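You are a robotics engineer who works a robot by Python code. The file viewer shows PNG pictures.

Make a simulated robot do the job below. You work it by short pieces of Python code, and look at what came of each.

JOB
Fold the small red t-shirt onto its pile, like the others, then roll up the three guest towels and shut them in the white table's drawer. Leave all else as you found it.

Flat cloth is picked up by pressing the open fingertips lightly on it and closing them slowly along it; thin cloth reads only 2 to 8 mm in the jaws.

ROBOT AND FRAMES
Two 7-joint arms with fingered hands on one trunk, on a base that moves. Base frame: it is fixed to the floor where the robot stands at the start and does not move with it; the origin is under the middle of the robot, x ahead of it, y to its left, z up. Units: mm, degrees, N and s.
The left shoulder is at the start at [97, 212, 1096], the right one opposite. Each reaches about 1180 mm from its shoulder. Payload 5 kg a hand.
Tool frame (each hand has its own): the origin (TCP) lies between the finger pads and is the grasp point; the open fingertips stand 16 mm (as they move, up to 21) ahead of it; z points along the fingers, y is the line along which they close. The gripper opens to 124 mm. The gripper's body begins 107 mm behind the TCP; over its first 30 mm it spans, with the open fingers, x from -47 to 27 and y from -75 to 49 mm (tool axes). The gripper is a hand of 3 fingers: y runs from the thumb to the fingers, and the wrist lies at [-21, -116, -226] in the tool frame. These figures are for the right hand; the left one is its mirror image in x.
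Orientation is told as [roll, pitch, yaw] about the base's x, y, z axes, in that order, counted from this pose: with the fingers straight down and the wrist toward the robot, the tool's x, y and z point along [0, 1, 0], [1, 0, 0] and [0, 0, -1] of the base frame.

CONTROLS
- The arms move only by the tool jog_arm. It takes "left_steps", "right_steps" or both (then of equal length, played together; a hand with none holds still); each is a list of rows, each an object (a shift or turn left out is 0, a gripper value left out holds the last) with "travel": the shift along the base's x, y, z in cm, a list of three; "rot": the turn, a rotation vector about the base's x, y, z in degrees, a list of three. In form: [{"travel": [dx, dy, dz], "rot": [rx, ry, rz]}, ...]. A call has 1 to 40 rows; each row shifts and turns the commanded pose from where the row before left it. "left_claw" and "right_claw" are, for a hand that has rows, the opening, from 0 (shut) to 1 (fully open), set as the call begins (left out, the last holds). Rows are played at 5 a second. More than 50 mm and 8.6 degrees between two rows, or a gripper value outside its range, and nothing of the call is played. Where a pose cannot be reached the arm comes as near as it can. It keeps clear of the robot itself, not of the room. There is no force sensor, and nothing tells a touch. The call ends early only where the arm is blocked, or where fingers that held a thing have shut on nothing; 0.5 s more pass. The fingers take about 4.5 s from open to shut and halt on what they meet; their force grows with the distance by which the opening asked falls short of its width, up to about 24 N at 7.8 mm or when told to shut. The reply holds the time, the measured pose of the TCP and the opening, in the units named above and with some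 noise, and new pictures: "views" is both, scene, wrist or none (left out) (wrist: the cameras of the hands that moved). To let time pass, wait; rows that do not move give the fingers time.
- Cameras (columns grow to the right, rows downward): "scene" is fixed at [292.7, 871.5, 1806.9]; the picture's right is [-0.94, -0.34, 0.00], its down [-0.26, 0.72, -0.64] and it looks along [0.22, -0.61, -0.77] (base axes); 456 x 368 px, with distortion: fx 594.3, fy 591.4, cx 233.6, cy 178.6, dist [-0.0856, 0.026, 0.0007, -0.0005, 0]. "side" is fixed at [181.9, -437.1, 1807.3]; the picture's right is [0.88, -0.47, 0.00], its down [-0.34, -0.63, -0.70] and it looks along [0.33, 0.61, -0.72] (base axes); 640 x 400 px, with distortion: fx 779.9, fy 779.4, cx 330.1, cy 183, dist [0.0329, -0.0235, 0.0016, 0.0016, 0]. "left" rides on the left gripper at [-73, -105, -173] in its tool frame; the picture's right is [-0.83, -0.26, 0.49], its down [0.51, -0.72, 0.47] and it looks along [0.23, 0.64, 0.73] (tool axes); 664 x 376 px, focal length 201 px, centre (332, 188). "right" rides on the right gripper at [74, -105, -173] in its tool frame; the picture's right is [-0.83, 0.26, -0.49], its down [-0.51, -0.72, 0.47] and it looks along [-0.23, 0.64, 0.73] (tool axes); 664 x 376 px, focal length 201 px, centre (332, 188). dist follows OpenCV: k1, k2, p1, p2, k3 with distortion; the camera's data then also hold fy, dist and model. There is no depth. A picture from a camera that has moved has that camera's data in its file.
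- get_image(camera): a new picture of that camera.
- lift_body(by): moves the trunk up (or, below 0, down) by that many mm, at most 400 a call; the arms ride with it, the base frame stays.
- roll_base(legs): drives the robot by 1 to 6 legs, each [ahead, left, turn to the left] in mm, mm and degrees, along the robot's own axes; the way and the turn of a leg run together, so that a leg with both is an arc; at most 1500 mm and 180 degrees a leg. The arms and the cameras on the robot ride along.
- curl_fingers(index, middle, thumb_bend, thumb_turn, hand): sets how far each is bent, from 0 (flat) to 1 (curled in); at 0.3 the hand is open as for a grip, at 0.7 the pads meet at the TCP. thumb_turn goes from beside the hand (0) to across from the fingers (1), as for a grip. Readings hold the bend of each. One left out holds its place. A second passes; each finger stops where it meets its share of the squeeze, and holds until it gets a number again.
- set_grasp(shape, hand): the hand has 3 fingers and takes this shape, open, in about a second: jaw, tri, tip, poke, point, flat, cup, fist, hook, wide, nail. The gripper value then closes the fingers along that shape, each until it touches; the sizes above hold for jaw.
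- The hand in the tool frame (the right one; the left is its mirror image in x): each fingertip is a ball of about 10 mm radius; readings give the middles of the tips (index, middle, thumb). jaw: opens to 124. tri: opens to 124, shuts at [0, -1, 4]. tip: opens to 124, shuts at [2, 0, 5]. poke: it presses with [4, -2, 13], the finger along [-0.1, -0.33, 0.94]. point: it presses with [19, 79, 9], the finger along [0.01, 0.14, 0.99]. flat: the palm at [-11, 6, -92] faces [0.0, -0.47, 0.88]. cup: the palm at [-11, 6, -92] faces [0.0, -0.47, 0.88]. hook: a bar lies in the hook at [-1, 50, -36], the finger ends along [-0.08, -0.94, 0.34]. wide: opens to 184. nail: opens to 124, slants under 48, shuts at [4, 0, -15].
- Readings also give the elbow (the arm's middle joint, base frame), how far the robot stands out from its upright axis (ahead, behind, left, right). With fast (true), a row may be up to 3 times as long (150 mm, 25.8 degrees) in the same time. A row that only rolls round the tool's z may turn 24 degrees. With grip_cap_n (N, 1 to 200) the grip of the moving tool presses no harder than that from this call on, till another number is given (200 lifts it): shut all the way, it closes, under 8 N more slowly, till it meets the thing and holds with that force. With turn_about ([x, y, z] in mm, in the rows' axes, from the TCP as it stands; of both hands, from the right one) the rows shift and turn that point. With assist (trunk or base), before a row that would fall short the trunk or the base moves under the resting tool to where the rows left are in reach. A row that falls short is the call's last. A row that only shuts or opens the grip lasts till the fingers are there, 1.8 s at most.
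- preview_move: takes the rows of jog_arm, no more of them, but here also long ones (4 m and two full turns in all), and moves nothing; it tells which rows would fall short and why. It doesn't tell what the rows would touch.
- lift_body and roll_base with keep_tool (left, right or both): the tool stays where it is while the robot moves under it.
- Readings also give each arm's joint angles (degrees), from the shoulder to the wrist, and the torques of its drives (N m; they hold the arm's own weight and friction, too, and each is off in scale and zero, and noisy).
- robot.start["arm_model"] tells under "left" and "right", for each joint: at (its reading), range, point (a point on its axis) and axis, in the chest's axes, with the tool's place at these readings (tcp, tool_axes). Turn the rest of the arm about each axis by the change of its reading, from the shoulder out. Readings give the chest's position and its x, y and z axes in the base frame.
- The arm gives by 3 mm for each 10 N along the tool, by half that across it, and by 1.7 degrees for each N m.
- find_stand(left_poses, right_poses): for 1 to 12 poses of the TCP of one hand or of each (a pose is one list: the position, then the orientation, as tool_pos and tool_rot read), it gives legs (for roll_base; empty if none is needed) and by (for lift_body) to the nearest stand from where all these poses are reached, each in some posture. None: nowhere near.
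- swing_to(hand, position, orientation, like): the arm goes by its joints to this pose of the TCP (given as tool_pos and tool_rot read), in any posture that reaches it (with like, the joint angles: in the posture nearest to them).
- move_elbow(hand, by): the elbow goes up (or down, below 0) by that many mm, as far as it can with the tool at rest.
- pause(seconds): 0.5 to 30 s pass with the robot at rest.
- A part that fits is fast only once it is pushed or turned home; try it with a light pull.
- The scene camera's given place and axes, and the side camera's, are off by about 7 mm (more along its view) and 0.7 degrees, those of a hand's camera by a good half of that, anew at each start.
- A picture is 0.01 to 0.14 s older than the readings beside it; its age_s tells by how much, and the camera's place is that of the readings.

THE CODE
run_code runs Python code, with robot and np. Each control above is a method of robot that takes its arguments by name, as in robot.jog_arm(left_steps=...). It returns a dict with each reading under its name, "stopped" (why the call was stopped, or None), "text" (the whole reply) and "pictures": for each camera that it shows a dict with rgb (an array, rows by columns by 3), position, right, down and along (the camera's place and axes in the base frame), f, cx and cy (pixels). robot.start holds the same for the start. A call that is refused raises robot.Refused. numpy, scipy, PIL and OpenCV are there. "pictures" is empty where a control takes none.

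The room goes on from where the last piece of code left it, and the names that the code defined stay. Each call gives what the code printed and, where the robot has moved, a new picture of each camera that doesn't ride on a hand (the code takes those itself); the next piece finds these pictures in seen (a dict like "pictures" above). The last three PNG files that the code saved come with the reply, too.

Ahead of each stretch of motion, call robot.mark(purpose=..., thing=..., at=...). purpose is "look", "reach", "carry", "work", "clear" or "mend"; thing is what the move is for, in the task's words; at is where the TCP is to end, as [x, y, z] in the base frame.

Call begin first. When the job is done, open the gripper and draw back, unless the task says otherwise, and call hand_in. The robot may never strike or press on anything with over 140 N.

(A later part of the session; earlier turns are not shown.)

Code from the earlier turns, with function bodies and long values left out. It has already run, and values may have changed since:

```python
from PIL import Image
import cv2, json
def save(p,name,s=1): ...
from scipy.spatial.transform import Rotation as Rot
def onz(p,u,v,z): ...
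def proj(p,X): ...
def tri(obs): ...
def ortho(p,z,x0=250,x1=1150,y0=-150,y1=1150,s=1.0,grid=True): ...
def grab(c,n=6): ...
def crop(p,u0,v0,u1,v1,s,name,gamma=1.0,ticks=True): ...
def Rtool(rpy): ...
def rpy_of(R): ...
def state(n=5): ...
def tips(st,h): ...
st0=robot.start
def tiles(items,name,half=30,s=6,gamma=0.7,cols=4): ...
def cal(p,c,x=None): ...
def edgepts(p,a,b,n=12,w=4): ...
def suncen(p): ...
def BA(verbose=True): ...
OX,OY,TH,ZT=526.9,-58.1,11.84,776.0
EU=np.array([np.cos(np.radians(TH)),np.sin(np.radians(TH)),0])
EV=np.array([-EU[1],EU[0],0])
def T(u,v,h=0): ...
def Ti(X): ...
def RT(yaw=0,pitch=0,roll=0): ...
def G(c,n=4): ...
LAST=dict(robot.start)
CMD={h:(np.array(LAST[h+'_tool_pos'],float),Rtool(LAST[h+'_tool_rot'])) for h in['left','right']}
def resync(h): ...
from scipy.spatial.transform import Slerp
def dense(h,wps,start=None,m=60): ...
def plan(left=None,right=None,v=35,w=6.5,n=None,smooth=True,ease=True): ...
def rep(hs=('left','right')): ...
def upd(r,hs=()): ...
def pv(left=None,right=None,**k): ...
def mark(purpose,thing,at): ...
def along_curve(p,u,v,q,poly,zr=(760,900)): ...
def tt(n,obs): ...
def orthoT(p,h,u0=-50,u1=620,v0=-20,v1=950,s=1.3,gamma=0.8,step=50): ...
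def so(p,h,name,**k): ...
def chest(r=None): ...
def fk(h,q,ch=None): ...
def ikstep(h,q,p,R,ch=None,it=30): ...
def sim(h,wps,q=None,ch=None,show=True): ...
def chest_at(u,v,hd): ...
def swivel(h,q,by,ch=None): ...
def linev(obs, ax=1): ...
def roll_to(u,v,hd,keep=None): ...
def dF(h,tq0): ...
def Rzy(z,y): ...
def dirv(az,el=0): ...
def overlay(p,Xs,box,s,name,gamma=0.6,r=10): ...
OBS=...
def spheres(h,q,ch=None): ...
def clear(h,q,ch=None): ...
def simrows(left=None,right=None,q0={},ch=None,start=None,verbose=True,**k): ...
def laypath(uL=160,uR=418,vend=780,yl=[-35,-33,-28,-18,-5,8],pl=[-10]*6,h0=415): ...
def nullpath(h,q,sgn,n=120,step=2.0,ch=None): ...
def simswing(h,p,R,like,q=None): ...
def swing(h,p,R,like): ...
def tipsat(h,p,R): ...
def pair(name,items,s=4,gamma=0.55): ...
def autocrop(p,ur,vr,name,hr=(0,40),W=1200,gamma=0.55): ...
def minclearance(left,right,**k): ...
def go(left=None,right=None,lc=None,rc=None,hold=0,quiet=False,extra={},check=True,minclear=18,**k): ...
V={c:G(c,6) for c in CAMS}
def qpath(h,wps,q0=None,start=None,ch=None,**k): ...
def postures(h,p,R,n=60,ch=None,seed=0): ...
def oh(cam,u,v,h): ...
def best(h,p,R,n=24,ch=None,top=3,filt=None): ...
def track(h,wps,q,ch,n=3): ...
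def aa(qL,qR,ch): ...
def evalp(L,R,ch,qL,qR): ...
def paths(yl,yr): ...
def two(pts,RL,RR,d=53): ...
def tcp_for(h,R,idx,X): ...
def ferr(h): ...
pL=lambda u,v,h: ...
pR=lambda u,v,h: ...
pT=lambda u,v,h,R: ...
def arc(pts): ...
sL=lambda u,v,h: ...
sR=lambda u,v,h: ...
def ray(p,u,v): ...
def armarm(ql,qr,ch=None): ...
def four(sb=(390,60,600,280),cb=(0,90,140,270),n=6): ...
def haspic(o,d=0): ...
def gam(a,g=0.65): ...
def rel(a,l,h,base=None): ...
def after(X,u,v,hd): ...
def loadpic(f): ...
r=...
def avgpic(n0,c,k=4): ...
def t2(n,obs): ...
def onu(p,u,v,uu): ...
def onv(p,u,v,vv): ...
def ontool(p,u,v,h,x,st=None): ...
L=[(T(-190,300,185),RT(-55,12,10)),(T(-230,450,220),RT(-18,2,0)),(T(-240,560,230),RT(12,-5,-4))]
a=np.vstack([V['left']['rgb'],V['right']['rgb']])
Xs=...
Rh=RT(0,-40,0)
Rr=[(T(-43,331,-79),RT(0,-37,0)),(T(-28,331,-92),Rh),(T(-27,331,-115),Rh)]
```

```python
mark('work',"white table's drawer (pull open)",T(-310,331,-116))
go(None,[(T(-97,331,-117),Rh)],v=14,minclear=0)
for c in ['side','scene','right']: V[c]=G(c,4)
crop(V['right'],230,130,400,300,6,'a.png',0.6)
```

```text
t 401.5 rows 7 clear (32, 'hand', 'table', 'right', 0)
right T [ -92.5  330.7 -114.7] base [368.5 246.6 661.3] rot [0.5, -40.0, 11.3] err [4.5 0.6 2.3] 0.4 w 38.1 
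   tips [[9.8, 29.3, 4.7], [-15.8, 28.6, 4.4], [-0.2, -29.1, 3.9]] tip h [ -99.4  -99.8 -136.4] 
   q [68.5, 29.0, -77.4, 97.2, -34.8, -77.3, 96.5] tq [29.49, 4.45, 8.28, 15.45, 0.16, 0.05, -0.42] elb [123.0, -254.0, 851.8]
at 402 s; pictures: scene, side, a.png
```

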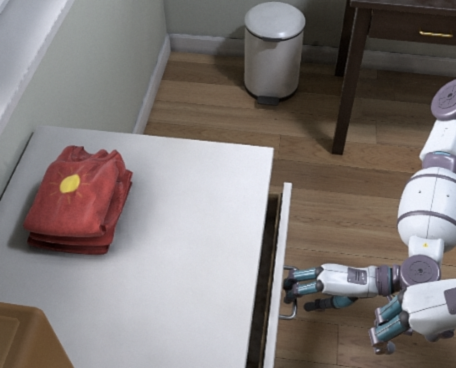

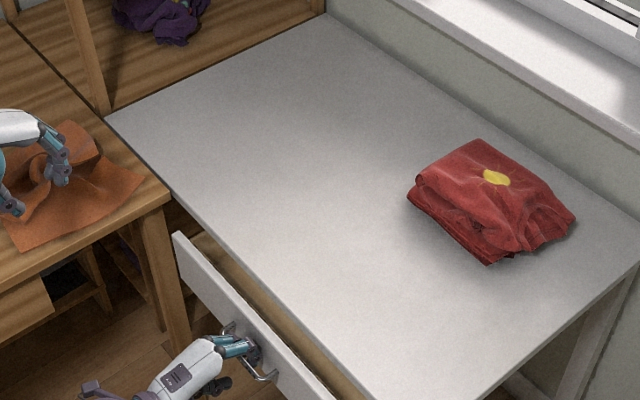

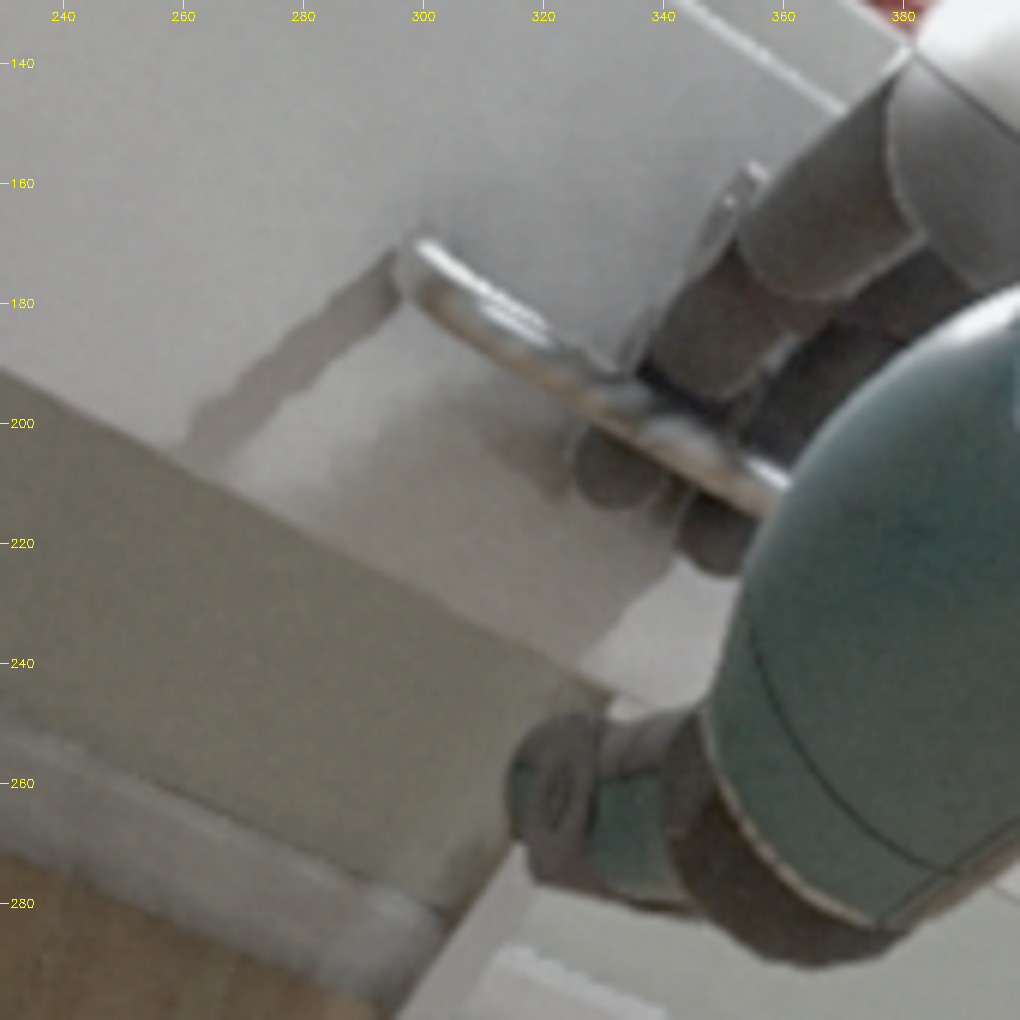

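```python
Rr=[(T(-262,331,-117),Rh)]
simrows(None,Rr,v=22)
go(None,Rr,v=22,minclear=0)
for c in ['side','scene','left']: V[c]=G(c,4)
Image.fromarray(gam(V['left']['rgb'])).resize((1328,752),Image.BICUBIC).save('a.png')
```

```text
right 9 rows err 0.2 clear (106, 'hand', 'table', 0) q [ 60.  30. -83. 112. -45. -92.  94.] elb [-493. -130.   40.] wr [-496.  310.  -19.]
  arm-arm (338, 'hand', 'wrist', 0)
t 403.8 rows 9 clear (106, 'hand', 'table', 'right', 0)
right T [-257.6  332.1 -114.3] base [206.6 214.1 661.7] rot [0.5, -40.0, 11.4] err [4.  2.  2.7] 0.4 w 37.8 
   tips [[8.4, 26.8, 4.9], [-16.2, 29.4, 3.6], [-0.2, -29.1, 3.9]] tip h [-100.8  -98.3 -136. ] 
   q [60.0, 30.1, -83.1, 112.3, -44.1, -91.8, 94.4] tq [18.08, 5.98, 4.52, 15.83, 0.52, -0.55, -0.44] elb [73.1, -285.0, 817.2]
at 404 s; pictures: scene, side, a.png
```

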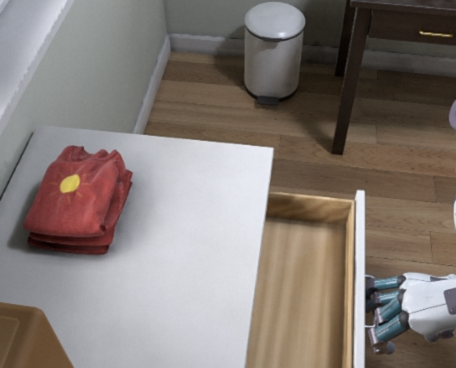

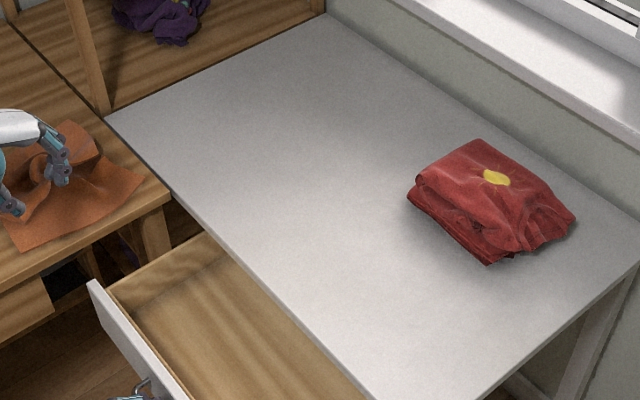

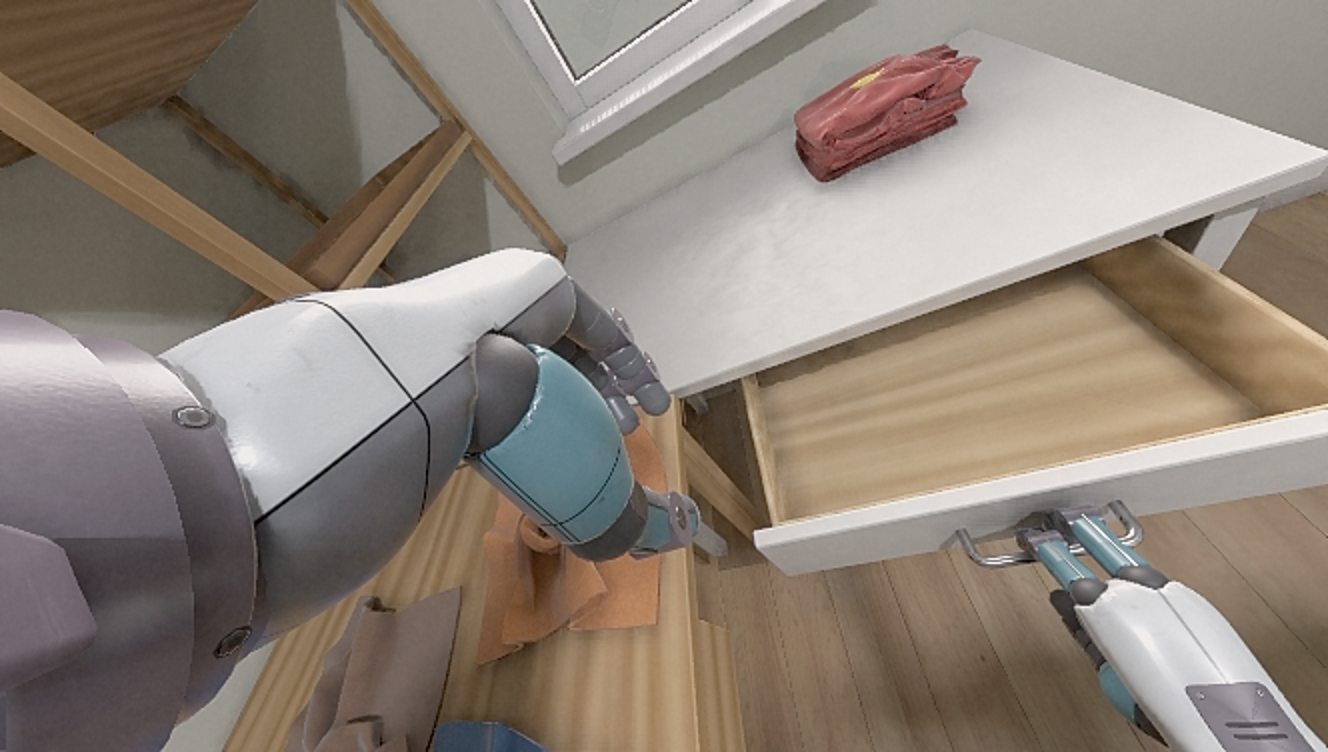

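```python
for u in (-282,-302,-322):
    go(None,[(T(u,331,-117),Rh)],v=8,minclear=0,quiet=True,ease=False)
    e_=Ti(np.array(LAST['right_tool_pos']))-Ti(CMD['right'][0]);print(u,e_.round(1),LAST['right_joint torques'],LAST['right_width'])
    if e_[0]>7.5 or LAST['right_width']>42: break
for c in ['side','scene','left']: V[c]=G(c,4)
Image.fromarray(gam(V['left']['rgb'])).resize((1328,752),Image.BICUBIC).save('a.png')
crop(V['side'],20,200,300,400,4,'b.png',0.7)
crop(V['scene'],240,170,420,368,5,'c.png',0.7)
```

```text
-282 [4.1 1.2 1.9] [17.76, 5.98, 4.78, 17.05, 0.12, -0.65, -0.55] 38.4
-302 [5.2 1.5 2. ] [16.09, 5.97, 4.48, 17.54, 0.27, -0.73, -0.51] 38.1
-322 [4.4 1.2 2. ] [13.32, 6.37, 3.29, 16.36, 0.46, -0.59, -0.49] 37.8
at 407 s; pictures: scene, side, a.png, b.png, c.png
```

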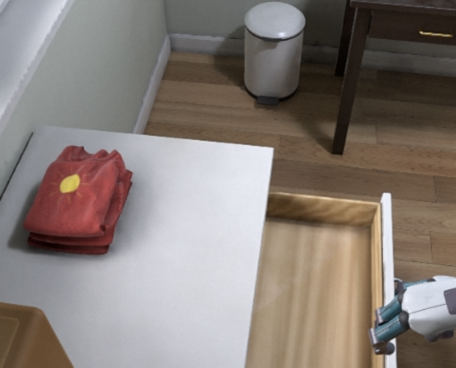

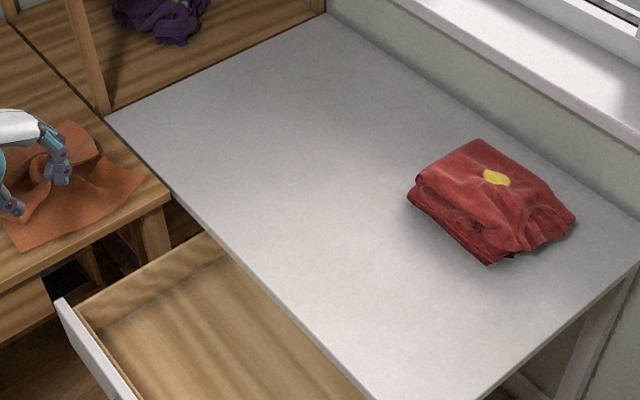

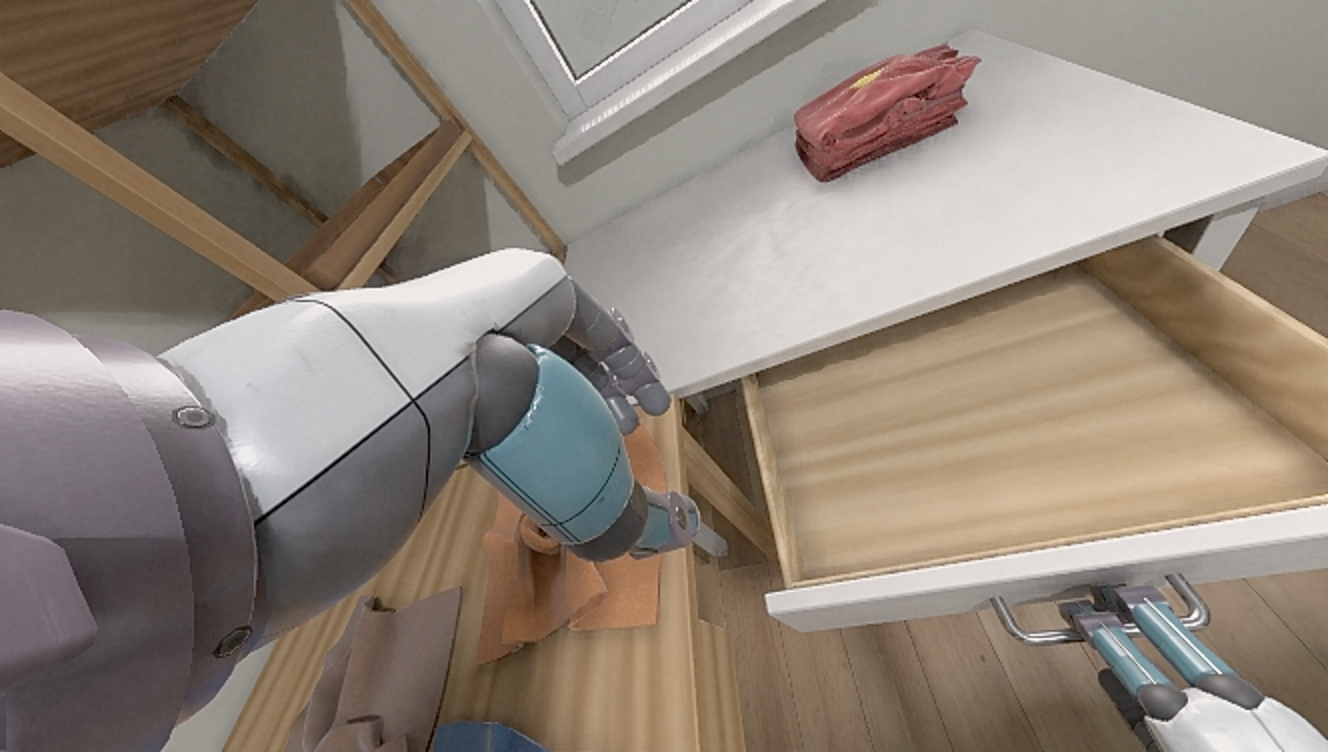

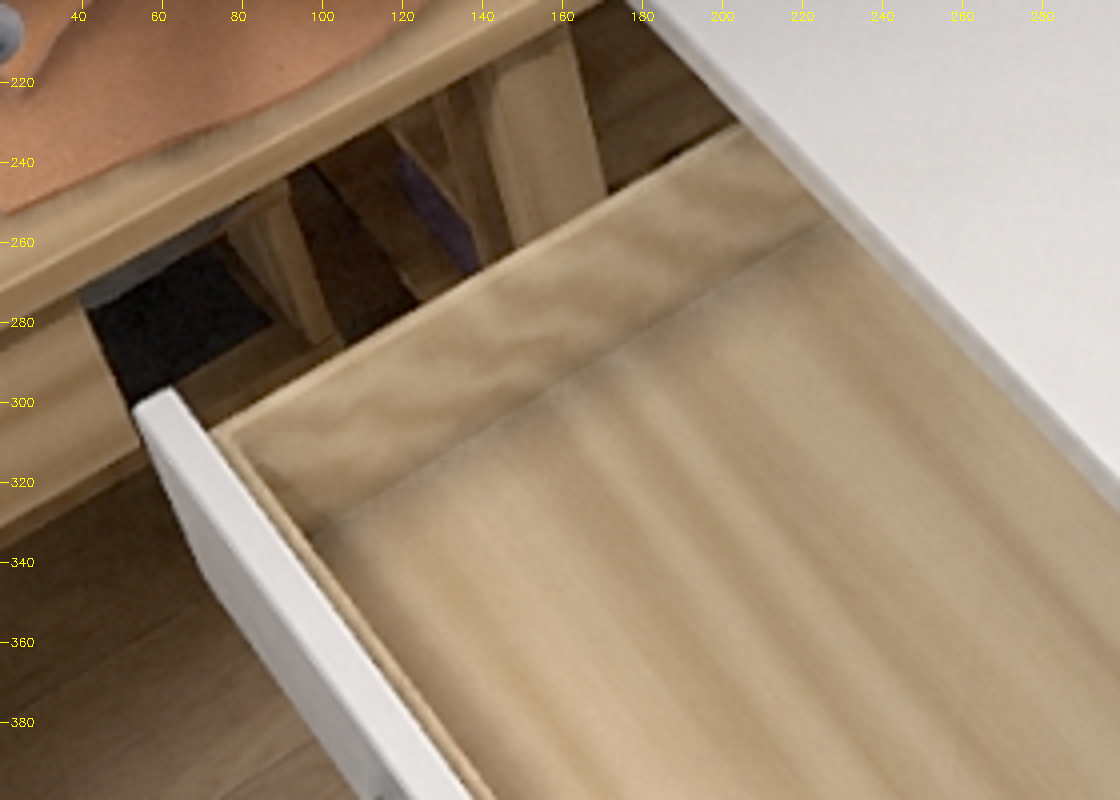

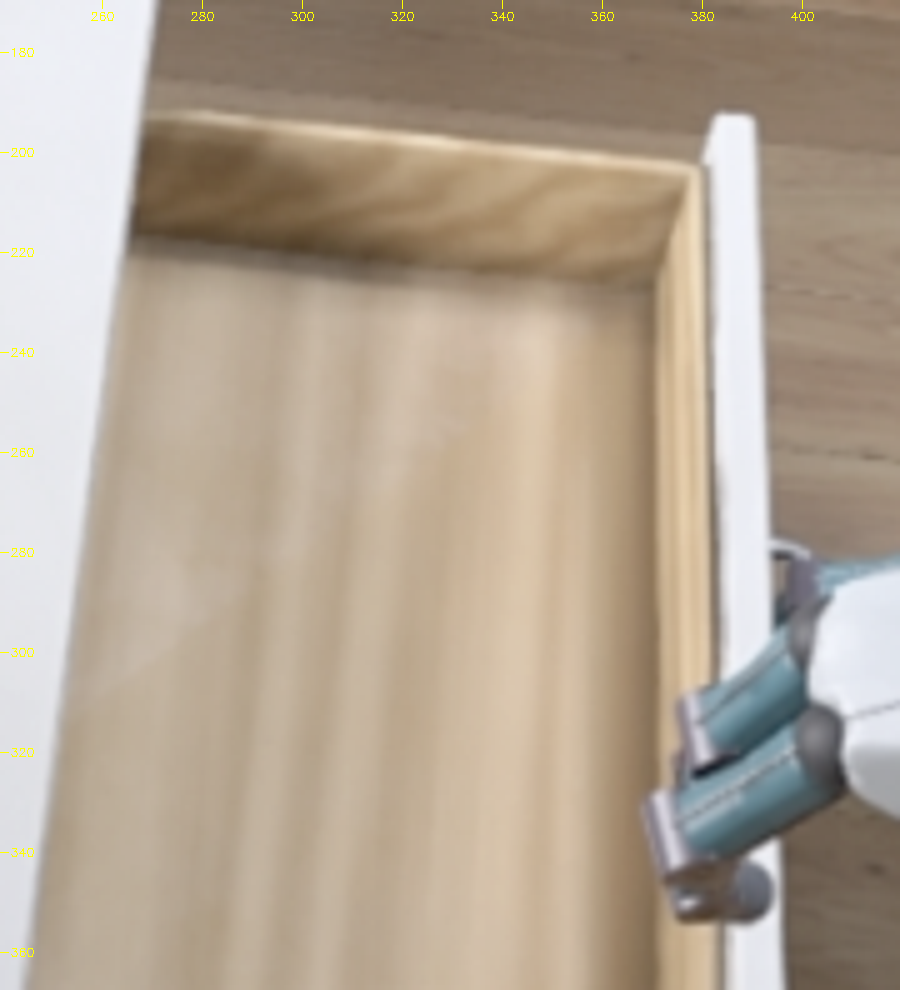

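```python
X=tt('front top left corner',[('side',53,302),('left',383.5,297.5)])
X=tt('inner top left',[('side',77.5,307),('left',396,291.5)])
print('inner top right',onu(V['scene'],377,205,Ti(X)[0]).round(0),'floor right',onu(V['scene'],370.5,227,Ti(X)[0]).round(0),'floor left',onu(V['side'],97,332,Ti(X)[0]).round(0),'front right',onu(V['scene'],390.5,193,-280).round(0))
OBS['drawer']=([-315,85,-150],[0,572,-28])
ch=chest_at(-680,190,88)
for h,u in (('left',-720),('right',-530)):
    for v in (720,1100):
        for p in (30,-40):
            print(p,end=' ');best(h,T(u,v,30),RT(90,p,0),ch=ch,top=1,n=10)
```

```text
front top left corner [-269.  574.  -22.] [145.9 448.  754.3] [8.4, 8.4]
inner top left [-249.  554.  -45.] [170.  433.2 731.3] [0.5, 0.5]
inner top right [-249.  113.  -34.] floor right [-249.  116. -118.] floor left [-249.  482.  -34.] front right [-280.   74.  -34.]
30 left [-720.  720.   30.] [  87.   41.  -69.  124. -120.  100. -103.] elb [-1162.   613.   212.] (55, 'hand', 'towels')
-40 left [-720.  720.   30.] [ 26.  31. -47. 140. -48. -70.  60.] elb [-1105.   275.   -10.] (67, 'hand', 'towels')
30 left [-720. 1100.   30.] [ 105.   17.  -74.   53. -113.   84. -144.] elb [-973.  735.  297.] (55, 'hand', 'towels')
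-40 left [-720. 1100.   30.] [ 68.  27. -52.  96. -21. -56.  69.] elb [-1069.   571.    82.] (15, 'cam', 'towels')
30 right [-530.  720.   30.] [  83.   48.  -64.  125. -119.   98. -114.] elb [-119.  533.  214.] (2, 'hand', 'towels')
-40 right [-530.  720.   30.] [  2.  -5.  -7. 142.  -6. -37.  -2.] elb [-515.   69.  -20.] (25, 'hand', 'towels')
30 right [-530. 1100.   30.] [ 104.   18.  -72.   51. -113.   84. -151.] elb [-328.  708.  296.] (2, 'hand', 'towels')
-40 right [-530. 1100.   30.] [ 70.  33. -54.  96. -17. -49.  70.] elb [-215.  535.  106.] (-23, 'fore', 'towels')
at 407 s; pictures: none, as the robot has not moved
```

```python
print(st0['chest position'],st0['chest axes'],st0['trunk travel left (down, up)'] if 'trunk travel left (down, up)' in st0 else [k for k in st0])
c,Rc=chest();x,y,h0=LAST['robot x, y, heading'];Rz=Rot.from_euler('z',-h0,degrees=True).as_matrix();print(Rz@(c-[x,y,0]),(Rz@Rc).T.round(3))
def track2(h,poses,q,ch):
    out=[]
    for p,R in poses:
        x,Rx,_,_=fk(h,q,ch)
        n=int(max(2,np.linalg.norm(p-x)/25,np.degrees(Rot.from_matrix(R@Rx.T).magnitude())/6))
        S_=Slerp([0,1],Rot.from_matrix([Rx,R]))
        for s in np.linspace(0,1,n+1)[1:]: q,e=ikstep(h,q,x+s*(p-x),S_(s).as_matrix(),ch)
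        out.append((q.copy(),e))
    return out
def chest_up(ch,dz): return ch[0]+[0,0,dz],ch[1]
for bv,dz in ((130,0),(130,150),(200,150),(60,0)):
    ch=chest_up(chest_at(-650,bv,90),dz);print('base v',bv,'dz',dz)
    poses=[(T(-770,700,15),RT(90,0,0)),(T(-770,900,400),RT(90,-25,0)),(T(-770,1050,300),RT(90,-15,0)),(T(-770,720,15),RT(90,-10,0)),(T(-720,850,30),RT(90,15,0)),(T(-720,1100,30),RT(90,10,0)),(T(-720,800,-10),RT(90,-20,0)),(T(-720,1100,-10),RT(90,-20,0))]
    for (q,e),(p,R) in zip(track2('left',poses,np.array(LAST['left_joint angles'],float),ch),poses):
        print('  ',Ti(p).round(0),q.round(0),round(e),'elb',Ti(fk('left',q,ch)[2][3]).round(0))
```

```text
[80.6, -0.2, 1108.0] [[0.8125, -0.0001, -0.583], [0.0001, 1.0, 0.0], [0.583, 0.0, 0.8125]] [-285.0, 278.0]
[  63.91297625   -4.70228315 1201.5       ] [[ 0.861 -0.003 -0.509]
 [ 0.003  1.    -0.   ]
 [ 0.509 -0.002  0.861]]
base v 130 dz 0
   [-770.  700.   15.] [ 56.  43. -46. 135.  19. -95.  59.] 0 elb [-1165.   395.    97.]
   [-770.  900.  400.] [  93.   33.  -36.  122.   27. -101.   46.] 0 elb [-1096.   594.   251.]
   [-770. 1050.  300.] [ 94.  27. -40.  95.  27. -87.  38.] 0 elb [-1049.   616.   242.]
   [-770.  720.   15.] [ 54.  44. -47. 136.   8. -88.  61.] 0 elb [-1172.   376.    93.]
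   [-720.  850.   30.] [  74.   28.  -45.  106.   35. -100.   48.] 0 elb [-1055.   529.   115.]
   [-720. 1100.   30.] [ 91.  13. -46.  60.  33. -79.  30.] 0 elb [-940.  635.  205.]
   [-720.  800.  -10.] [ 56.  37. -52. 125.  -6. -79.  62.] 0 elb [-1119.   404.    62.]
   [-720. 1100.  -10.] [ 78.  22. -51.  79.   7. -56.  50.] 0 elb [-1007.   561.   123.]
base v 130 dz 150
   [-770.  700.   15.] [ 46.  42. -50. 124.   7. -78.  60.] 0 elb [-1155.   333.   210.]
   [-770.  900.  400.] [ 77.  36. -39. 125.  16. -89.  49.] 0 elb [-1116.   524.   309.]
   [-770. 1050.  300.] [ 82.  28. -42.  95.  20. -76.  41.] 0 elb [-1056.   569.   315.]
   [-770.  720.   15.] [ 42.  42. -49. 123.  -5. -71.  62.] 0 elb [-1153.   312.   202.]
   [-720.  850.   30.] [ 65.  26. -48.  97.  27. -86.  46.] 0 elb [-1045.   480.   215.]
   [-720. 1100.   30.] [ 86.   9. -47.  47.  29. -64.  28.] 0 elb [-907.  616.  311.]
   [-720.  800.  -10.] [ 45.  32. -51. 111. -18. -63.  65.] 0 elb [-1089.   339.   165.]
   [-720. 1100.  -10.] [ 72.  16. -51.  64.  -4. -42.  56.] 0 elb [-964.  537.  229.]
base v 200 dz 150
   [-770.  700.   15.] [ 40.  45. -51. 131.   2. -80.  63.] 0 elb [-1174.   363.   215.]
   [-770.  900.  400.] [ 74.  37. -38. 135.  15. -96.  51.] 0 elb [-1129.   573.   299.]
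   [-770. 1050.  300.] [ 77.  31. -41. 107.  19. -82.  44.] 0 elb [-1083.   607.   295.]
   [-770.  720.   15.] [ 36.  44. -51. 130. -11. -73.  66.] 0 elb [-1172.   339.   208.]
   [-720.  850.   30.] [ 59.  29. -47. 108.  24. -90.  50.] 0 elb [-1069.   508.   199.]
   [-720. 1100.   30.] [ 78.  16. -47.  67.  26. -72.  35.] 0 elb [-961.  641.  264.]
   [-720.  800.  -10.] [ 39.  35. -52. 118. -23. -66.  68.] 0 elb [-1107.   364.   164.]
   [-720. 1100.  -10.] [ 65.  21. -51.  78.  -6. -49.  58.] 0 elb [-1004.   560.   203.]
base v 60 dz 0
   [-770.  700.   15.] [ 61.  40. -45. 126.  22. -91.  55.] 0 elb [-1146.   359.   100.]
   [-770.  900.  400.] [ 95.  30. -38. 111.  25. -94.  42.] 0 elb [-1079.   538.   260.]
   [-770. 1050.  300.] [ 98.  22. -41.  81.  27. -80.  34.] 0 elb [-1017.   569.   266.]
   [-770.  720.   15.] [ 58.  41. -46. 127.  11. -84.  57.] 0 elb [-1152.   341.    94.]
   [-720.  850.   30.] [ 79.  24. -46.  94.  35. -96.  43.] 0 elb [-1029.   491.   135.]
   [-720. 1100.   30.] [100.   4. -46.  33.  35. -68.  21.] 0 elb [-866.  600.  273.]
   [-720.  800.  -10.] [ 61.  34. -51. 116.  -2. -74.  59.] 0 elb [-1100.   370.    70.]
   [-720. 1100.  -10.] [ 84.  16. -51.  63.   9. -49.  47.] 0 elb [-962.  530.  154.]
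at 407 s; pictures: none, as the robot has not moved
```

```python
mark('clear',"white table's drawer handle",T(-290,170,120))
Rr=[(T(-318,331,-104),Rh),(T(-320,331,-72),Rh),(T(-335,310,0),RT(2,-30,0)),(T(-290,170,120),RT(12,-8,0))]
simrows(None,Rr,v=30,w=6)
go(None,Rr,v=30,w=6,minclear=0)
mark('reach','blue guest towel',T(-380,700,30))
r=upd(robot.lift_body(by=130));print(r['stopped']);resync('left');resync('right');rep()
for s in np.linspace(0,1,6):
    ch=chest_at(-869+229*s,226-56*s,12.2+76*s);print(round(s,1),clear('left',np.array(LAST['left_joint angles']),ch),clear('right',np.array(LAST['right_joint angles']),ch))
```

```text
right 12 rows err 32.2 clear (3, 'hand', 'drawer', 0) q [ 68.  56. -49. 144.  27. -93.  68.] elb [-476. -304.  202.] wr [-414.  118.  322.]
  arm-arm (230, 'cam', 'cam', 9)
right hand would fall short: row 8, 9, 10, 11, 12 (row 8: joint 4 at its end (1 is at the shoulder); short by 13.0 mm and 2.0 degrees; the last pose is in reach with the trunk moved by 50.0 mm; with assist the robot looks for a place from which the rows are in reach)
right fingertips at the last pose, as now bent (base frame): [[231.0, 68.0, 894.0], [242.0, 46.0, 896.0], [183.0, 37.0, 887.0]]
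Traceback (most recent call last):
  File "code196", line 4, in <module>
    go(None,Rr,v=30,w=6,minclear=0)
    ~~^^^^^^^^^^^^^^^^^^^^^^^^^^^^^
  File "code73", line 20, in go
    if 'every row is in reach' not in r['text']: print(r['text']);raise RuntimeError('preview')
                                                                  ^^^^^^^^^^^^^^^^^^^^^^^^^^^^^
RuntimeError: preview
at 407 s; pictures: scene, side
```

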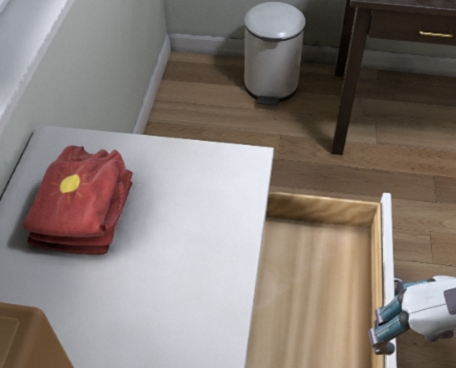

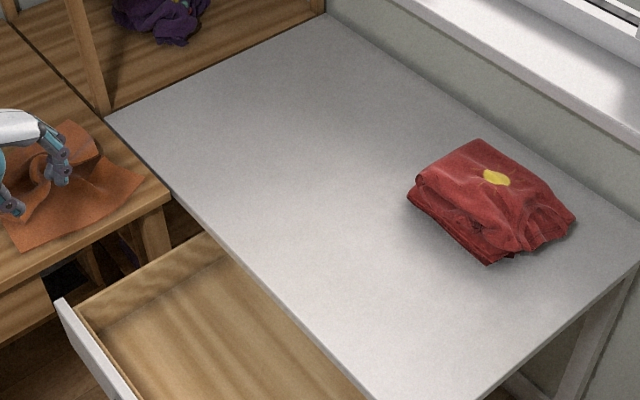

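```python
mark('clear',"white table's drawer handle",T(-240,185,75))
Rr=[(T(-318,331,-104),Rh),(T(-320,331,-70),Rh),(T(-318,315,5),RT(2,-32,0)),(T(-240,185,75),RT(12,-8,0))]
simrows(None,Rr,v=30,w=6)
go(None,Rr,v=30,w=6,minclear=0)
mark('reach','blue guest towel',T(-380,700,30))
r=upd(robot.lift_body(by=130));print(r['stopped']);resync('left');resync('right');rep()
for s in np.linspace(0,1,6):
    ch=chest_at(-869+229*s,226-56*s,12.2+76*s);print(round(s,1),clear('left',np.array(LAST['left_joint angles']),ch),clear('right',np.array(LAST['right_joint angles']),ch))
print(LAST['stands out'],LAST['chest position'],LAST['chest axes'])
```

```text
right 12 rows err 0.2 clear (3, 'hand', 'drawer', 0) q [ 69.  55. -54. 137.  23. -86.  67.] elb [-467. -291.  194.] wr [-378.  134.  282.]
  arm-arm (227, 'cam', 'cam', 9)
t 409.6 rows 12 clear (3, 'hand', 'drawer', 'right', 0)
right T [-239.3  184.1   74.8] base [254.9  73.  850.8] rot [0.0, -7.9, 23.8] err [ 0.9 -0.7 -0.2] 0.1 w 36.3 
   tips [[7.7, 27.9, 4.9], [-15.7, 27.6, 5.3], [-0.2, -29.1, 3.9]] tip h [73.8 73.3 66.9] 
   q [69.7, 54.8, -54.3, 137.2, 23.1, -86.2, 66.9] tq [33.52, 18.94, 18.44, 10.14, -1.17, 0.65, -0.24] elb [130.2, -439.9, 972.1]
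None
left T [-238.7  560.4  357.9] base [ 178.3  441.4 1133.9] rot [-4.1, -4.9, 23.8] err [0. 0. 0.] 0.0 w 49.3 
   tips [[-7.8, 33.6, 5.0], [15.8, 34.0, 4.2], [-0.6, -35.4, 2.6]] tip h [356.4 355.5 352.3] 
   q [59.8, 39.4, -26.5, 121.8, 38.2, -98.1, 42.4] tq [27.94, 8.33, 16.0, 5.9, -0.31, 1.17, 0.11] elb [-275.8, 570.0, 1074.0]
right T [-238.5  185.1  203.4] base [255.5  74.1 979.4] rot [0.2, -8.2, 24.0] err [0. 0. 0.] 0.0 w 36.3 
   tips [[7.7, 27.9, 4.9], [-15.7, 27.6, 5.3], [-0.2, -29.1, 3.9]] tip h [202.6 202.  195.4] 
   q [41.2, 41.3, -34.0, 131.4, 18.2, -88.9, 48.7] tq [33.52, 17.6, 14.12, 13.65, -0.94, 0.87, -0.24] elb [40.9, -398.9, 1003.0]
0.0 (164, 'elbow', 'towels') (287, 'hand', 'drawer')
0.2 (193, 'elbow', 'towels') (265, 'fore', 'drawer')
0.4 (218, 'elbow', 'desk') (199, 'elbow', 'drawer')
0.6 (218, 'elbow', 'desk') (175, 'elbow', 'drawer')
0.8 (218, 'elbow', 'desk') (175, 'elbow', 'drawer')
1.0 (245, 'elbow', 'desk') (172, 'elbow', 'table')
[760.0, 260.0, 600.0, 600.0] [-348.1, -10.8, 1336.8] [[0.8748, 0.3862, -0.2927], [-0.4039, 0.9148, 0.0], [0.2678, 0.1182, 0.9562]]
at 412 s; pictures: scene, side
```

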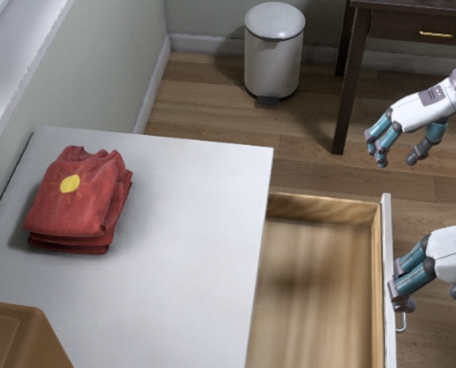

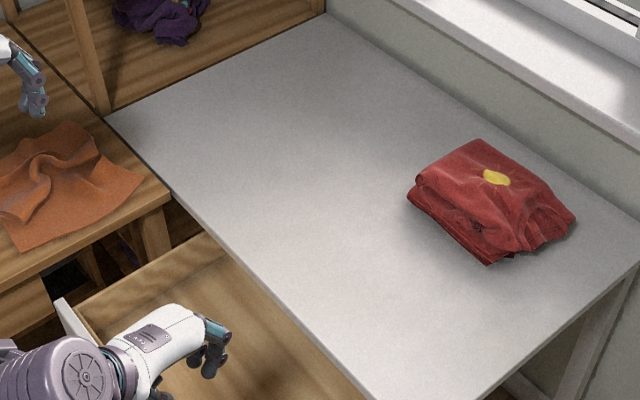

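```python
VA={c:G(c,6) for c in ['left','side']}
roll_to(-640,215,88)
for c in ['side','left','right']: V[c]=G(c,8)
a=np.vstack([V['left']['rgb'],V['right']['rgb']]);Image.fromarray(gam(a,0.8)).resize((1328,1504),Image.BICUBIC).save('a.png')
```

```text
t 415.5 base [-142.3, 18.0, 99.6] [-639.  212.    0.] 87.8 chest [-144.8, 38.8, 1336.7] [[-0.1567, 0.9435, -0.292], [-0.9865, -0.1639, -0.0003], [-0.0482, 0.288, 0.9564]] [760.0, 260.0, 600.0, 600.0]
left T [-810.4  904.1  359.4] base [-451.8  660.5 1135.4] rot [-4.1, -5.0, 99.4] err [0. 0. 0.] 0.0 w 49.3 
   tips [[-7.8, 33.6, 5.0], [15.8, 34.0, 4.2], [-0.6, -35.4, 2.6]] tip h [357.9 357.1 353.8] 
   q [59.9, 39.3, -26.5, 121.9, 38.2, -98.2, 42.5] tq [29.16, 7.54, 16.69, 5.69, -0.47, 1.16, 0.11] elb [-690.0, 254.0, 1074.1]
right T [-446.7  811.2  204.6] base [-76.7 644.2 980.6] rot [0.1, -8.1, 99.6] err [0. 0. 0.] 0.0 w 36.3 
   tips [[7.7, 27.9, 4.9], [-15.7, 27.6, 5.3], [-0.2, -29.1, 3.9]] tip h [203.7 203.2 196.6] 
   q [41.3, 41.3, -33.9, 131.4, 18.5, -89.1, 48.7] tq [33.82, 18.31, 15.99, 13.68, -1.05, 1.03, -0.19] elb [328.0, 320.0, 1003.9]
at 416 s; pictures: scene, side, a.png
```

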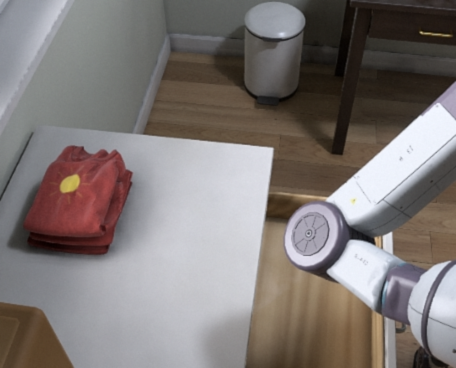

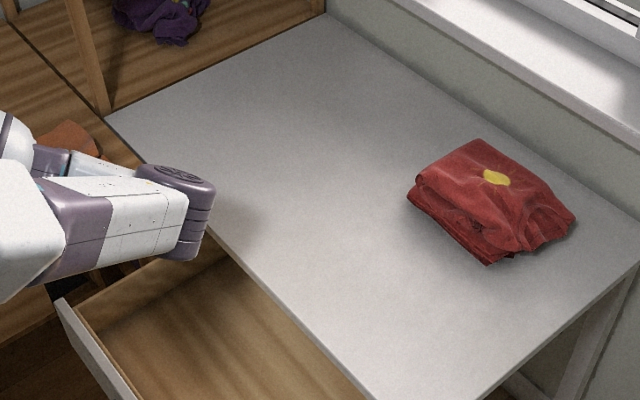

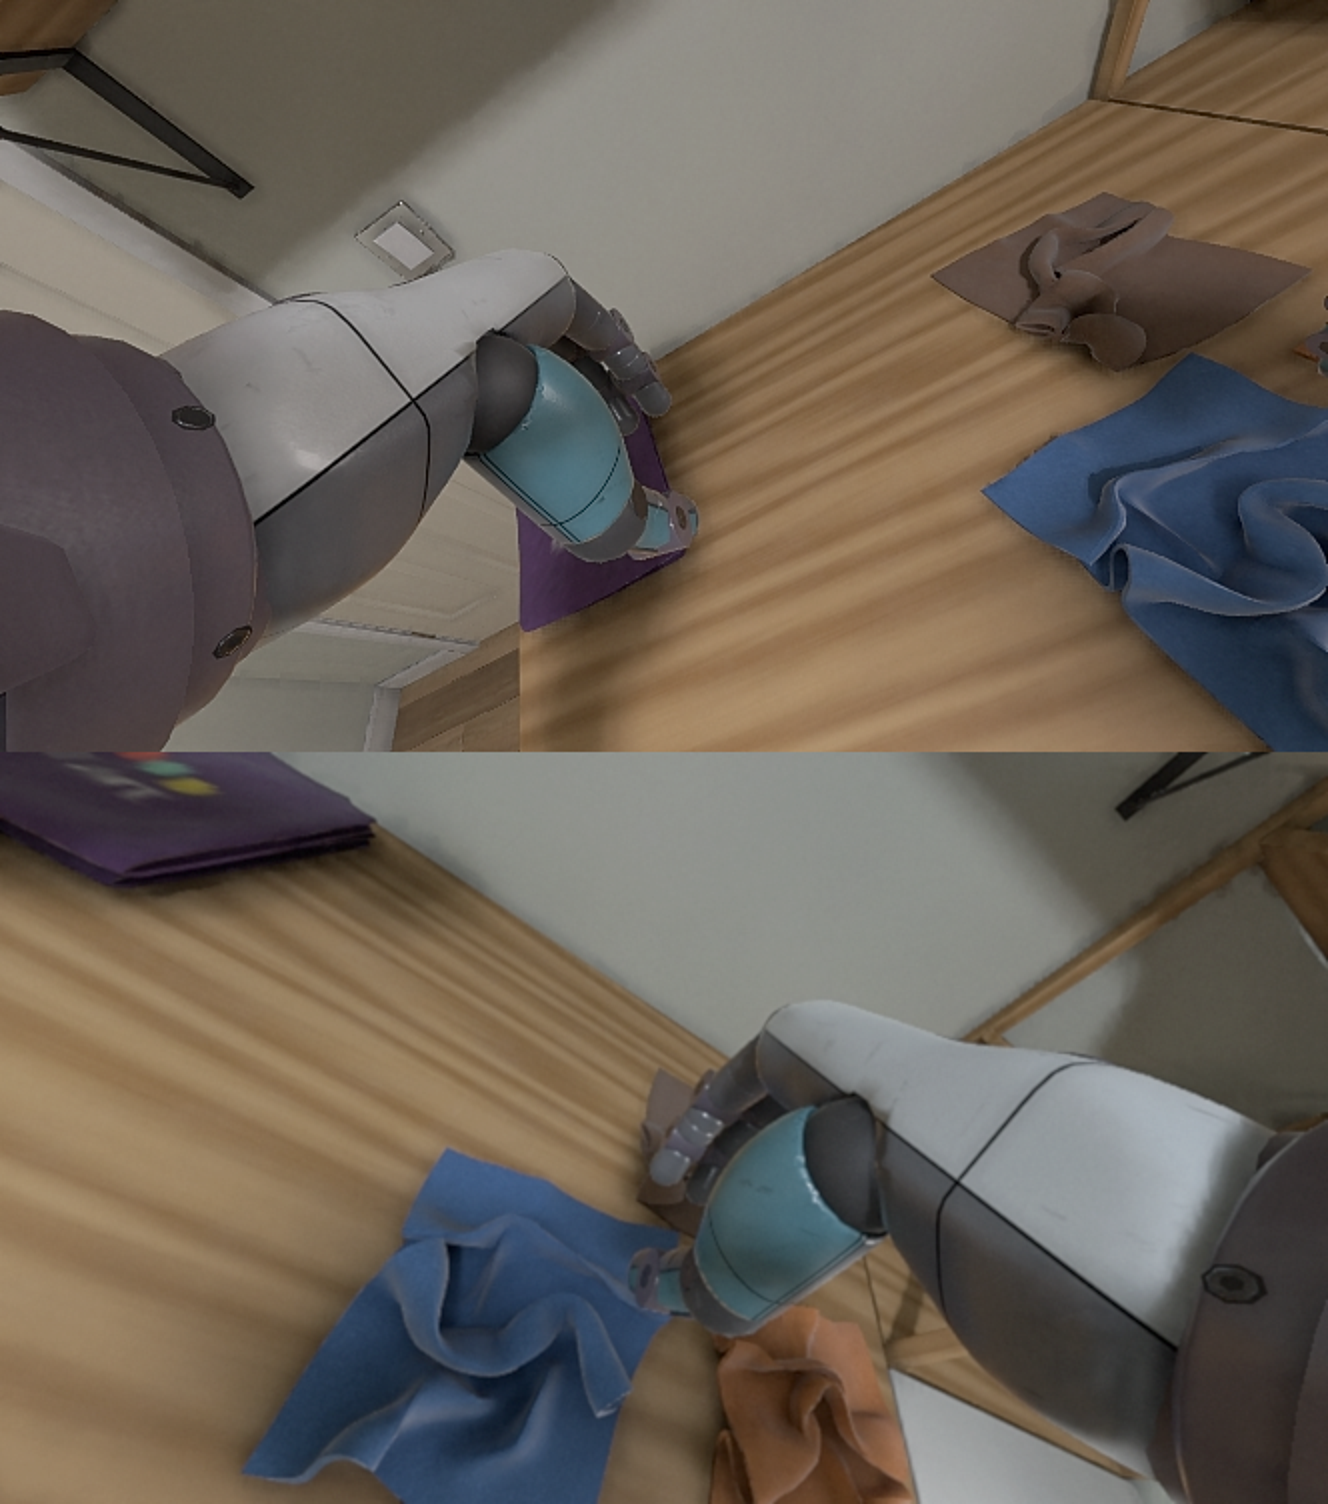

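```python
def orthoD(p,h,u0=-850,u1=0,v0=620,v1=1300,s=1.3,gamma=0.8,step=50,al=0.2):
    us=np.arange(u0,u1,1/s);vs=np.arange(v1,v0,-1/s)
    U,Vv=np.meshgrid(us,vs)
    W=np.array([OX,OY,ZT+h])+U.ravel()[:,None]*EU+Vv.ravel()[:,None]*EV
    uv=proj(p,W);c=W-p['position'];ang=(c@p['along'])/np.linalg.norm(c,axis=1)
    uv[ang<(0.8 if 'dist' in p else 0.2)]=-10;uv=uv.astype(np.float32)
    im=cv2.remap(p['rgb'],uv[:,0].reshape(U.shape),uv[:,1].reshape(U.shape),cv2.INTER_CUBIC)
    im=np.ascontiguousarray(gam(im,gamma));ov=im.copy()
    for x in range(int(np.ceil(u0/step)*step),int(u1)+1,step): c=int(round((x-u0)*s));cv2.line(ov,(c,0),(c,im.shape[0]),(0,255,255),1)
    for y in range(int(np.ceil(v0/step)*step),int(v1)+1,step): r=int(round((v1-y)*s));cv2.line(ov,(0,r),(im.shape[1],r),(0,255,255),1)
    im=cv2.addWeighted(im,1-al,ov,al,0)
    for x in range(int(np.ceil(u0/step)*step),int(u1)+1,step): cv2.putText(im,str(x),(int((x-u0)*s)+2,12),0,0.42,(255,255,0),1)
    for y in range(int(np.ceil(v0/step)*step),int(v1)+1,step): cv2.putText(im,str(y),(2,int((v1-y)*s)-2),0,0.42,(255,255,0),1)
    return im
def pairD(h,name,cams=('left','right'),**k): Image.fromarray(np.hstack([orthoD(V[c] if isinstance(c,str) else c,h,**k) for c in cams])).save(name)
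tt('blue far left',[('left',491,245.5),('right',223.5,198.5)])
tt('taupe far left',[('left',466,137.5),('right',329.5,158.5)])
for a,b in [(122,94),(36,26)]: print('bracket',onv(V['left'],a,b,1355).round(0))
print('switch',onv(V['left'],203,120,1355).round(0),'bracket R',onv(V['right'],562,30,1355).round(0),'wall',Ti(onz(V['left'],450,100,ZT-3)).round(0))
pairD(0,'a.png',u0=-700,u1=-150,v0=630,v1=1250,s=1.4)
Image.fromarray(orthoD(VA['left'],0,u0=-500,u1=30,v0=630,v1=1250,s=1.5)).save('b.png')
```

```text
blue far left [-585.  918.    2.] [-233.7  720.7  778.4] [1.2, 1.2]
taupe far left [-411. 1214.    3.] [-124.4 1045.7  778.7] [0.2, 0.2]
bracket [-1110.  1355.   549.]
bracket [-1107.  1355.   681.]
switch [-1026.  1355.   419.] bracket R [-139. 1355.  544.] wall [-318. 1415.   -3.]
at 416 s; pictures: a.png, b.png
```

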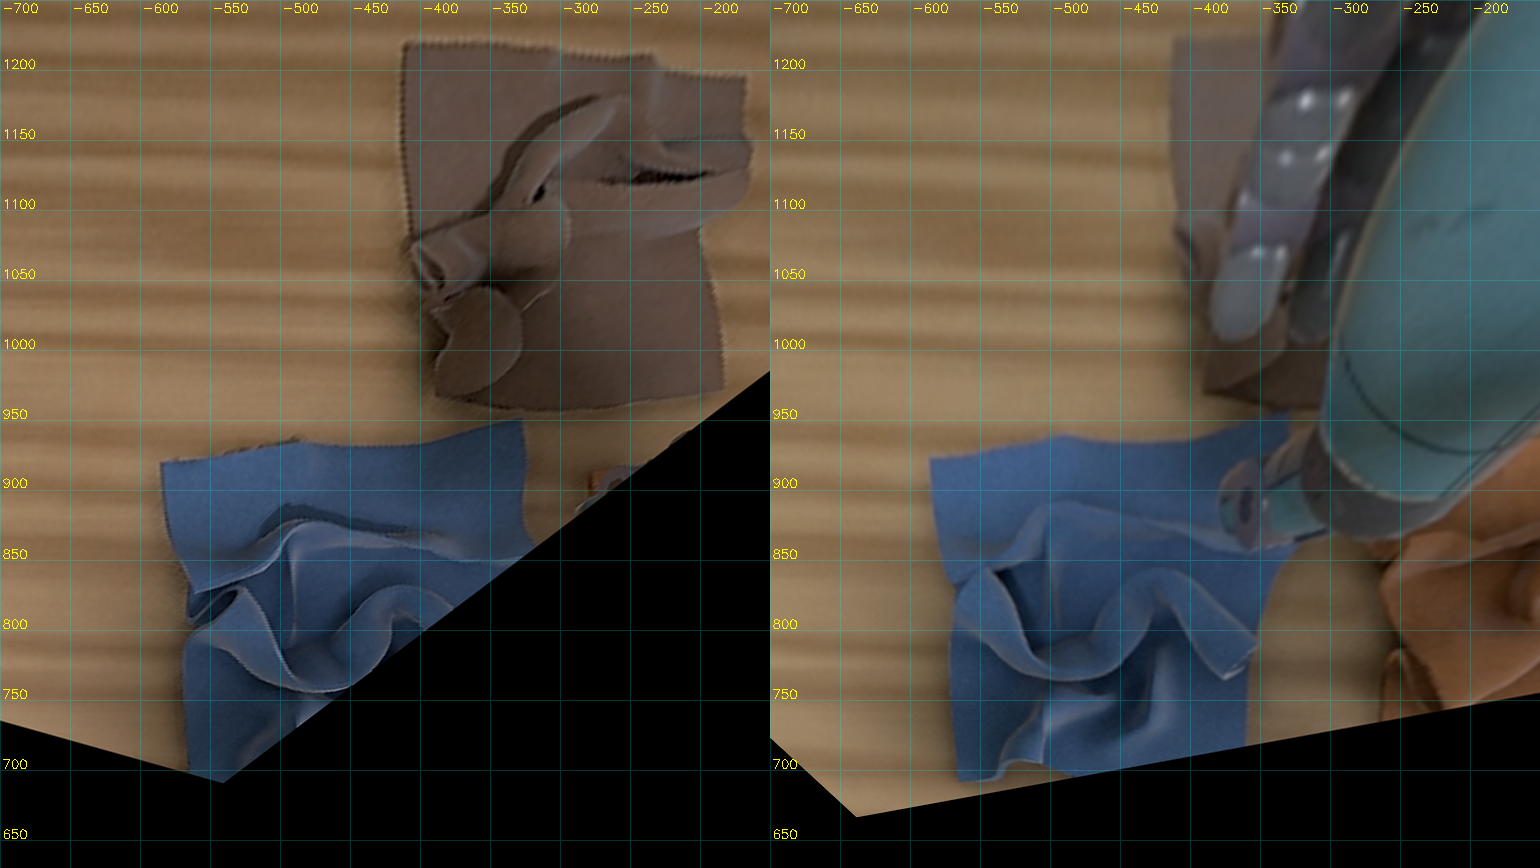

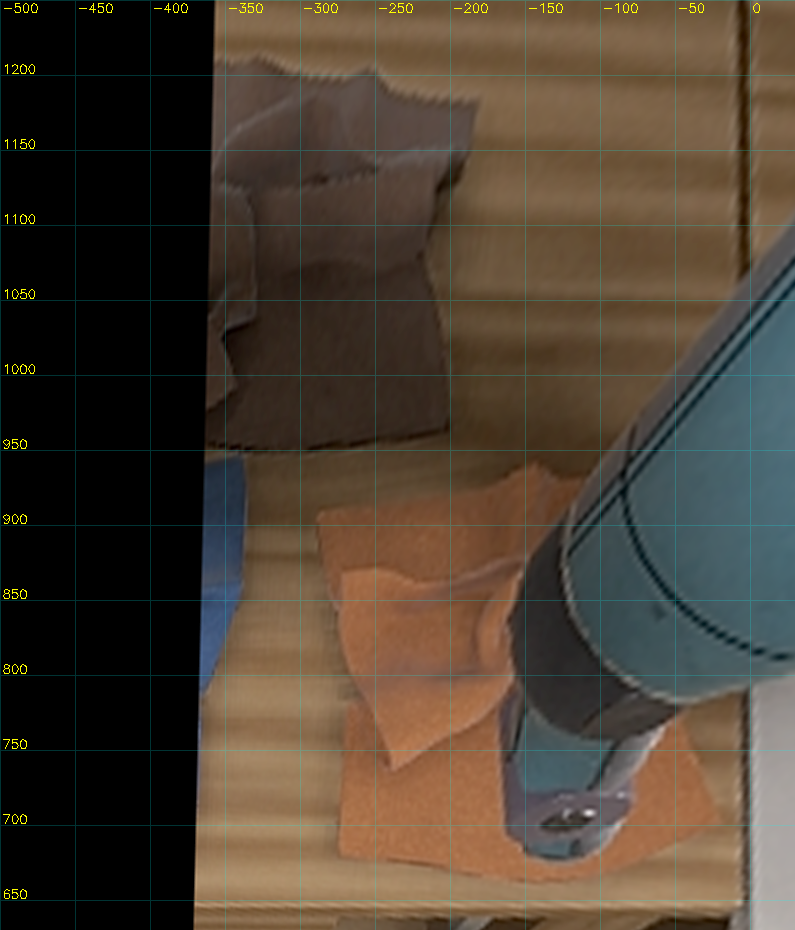

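```python
OBS['towels']=([-600,670,0],[-20,1220,40]);OBS['wall3']=([-1500,1395,-800],[600,1600,1500]);OBS['wshelf']=([-1250,1100,670],[0,1400,720])
def RD(h,pitch=0,toe=0,lean=0,yaw=90):
    s=1 if h=='right' else -1
    return RT(yaw+s*toe,pitch,s*lean)
L=[(T(-690,830,250),RD('left',-3,5,3)),(T(-552,735,85),RD('left',0,10,3))]
Rr=[(T(-400,770,150),RD('right',-4,5,2)),(T(-380,735,85),RD('right',0,10,3))]
Q,E=simrows(L,Rr,v=35,w=6)
mark('reach','blue guest towel (near corners)',T(-465,735,18))
go(L,Rr,lc=0.3,v=35,w=6,hold=1)
for c in ['left','right']: V[c]=G(c,8)
a=np.vstack([V['left']['rgb'],V['right']['rgb']]);Image.fromarray(gam(a,0.8)).resize((1328,1504),Image.BICUBIC).save('a.png')
pairD(2,'b.png',u0=-620,u1=-300,v0=630,v1=980,s=2.4)
```

```text
left 14 rows err 0.2 clear (98, 'hand', 'towels', 13) q [ 43.  23. -57. 123.   6. -92.  56.] elb [-994.  482.  155.] wr [-605.  627.  309.]
right 14 rows err 0.2 clear (98, 'hand', 'towels', 13) q [ 25.  56. -30. 128.  32. -65.  39.] elb [-35. 295. 281.] wr [-327.  627.  309.]
  arm-arm (27, 'cam', 'cam', 13)
t 419.0 rows 15 clear (98, 'hand', 'towels', 'left', 13)
left T [-551.3  735.7   84.8] base [-163.6  548.8  860.8] rot [-3.0, -0.1, 92.1] err [ 0.6  0.8 -0.2] 0.3 w 38.4 
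   tips [[-9.7, 27.7, 5.0], [15.1, 27.7, 4.8], [0.2, -29.1, 2.0]] tip h [80.4 79.3 82.7] 
   q [42.4, 22.2, -56.8, 122.9, 5.7, -92.3, 56.1] tq [21.51, -2.27, 11.88, 15.66, -0.53, 0.85, 0.07] elb [-542.1, 207.9, 928.8]
right T [-379.7  735.    84.6] base [  4.5 583.4 860.6] rot [2.9, 0.2, 111.7] err [ 0.3  0.1 -0.4] 0.3 w 36.3 
   tips [[7.7, 27.9, 4.9], [-15.7, 27.6, 5.3], [-0.2, -29.1, 3.9]] tip h [80.  78.4 80.8] 
   q [24.4, 55.7, -29.1, 128.4, 31.8, -65.7, 39.0] tq [24.06, 27.56, 16.81, 14.29, -0.5, 0.99, -0.22] elb [429.7, 223.0, 1053.0]
at 419 s; pictures: scene, side, a.png, b.png
```

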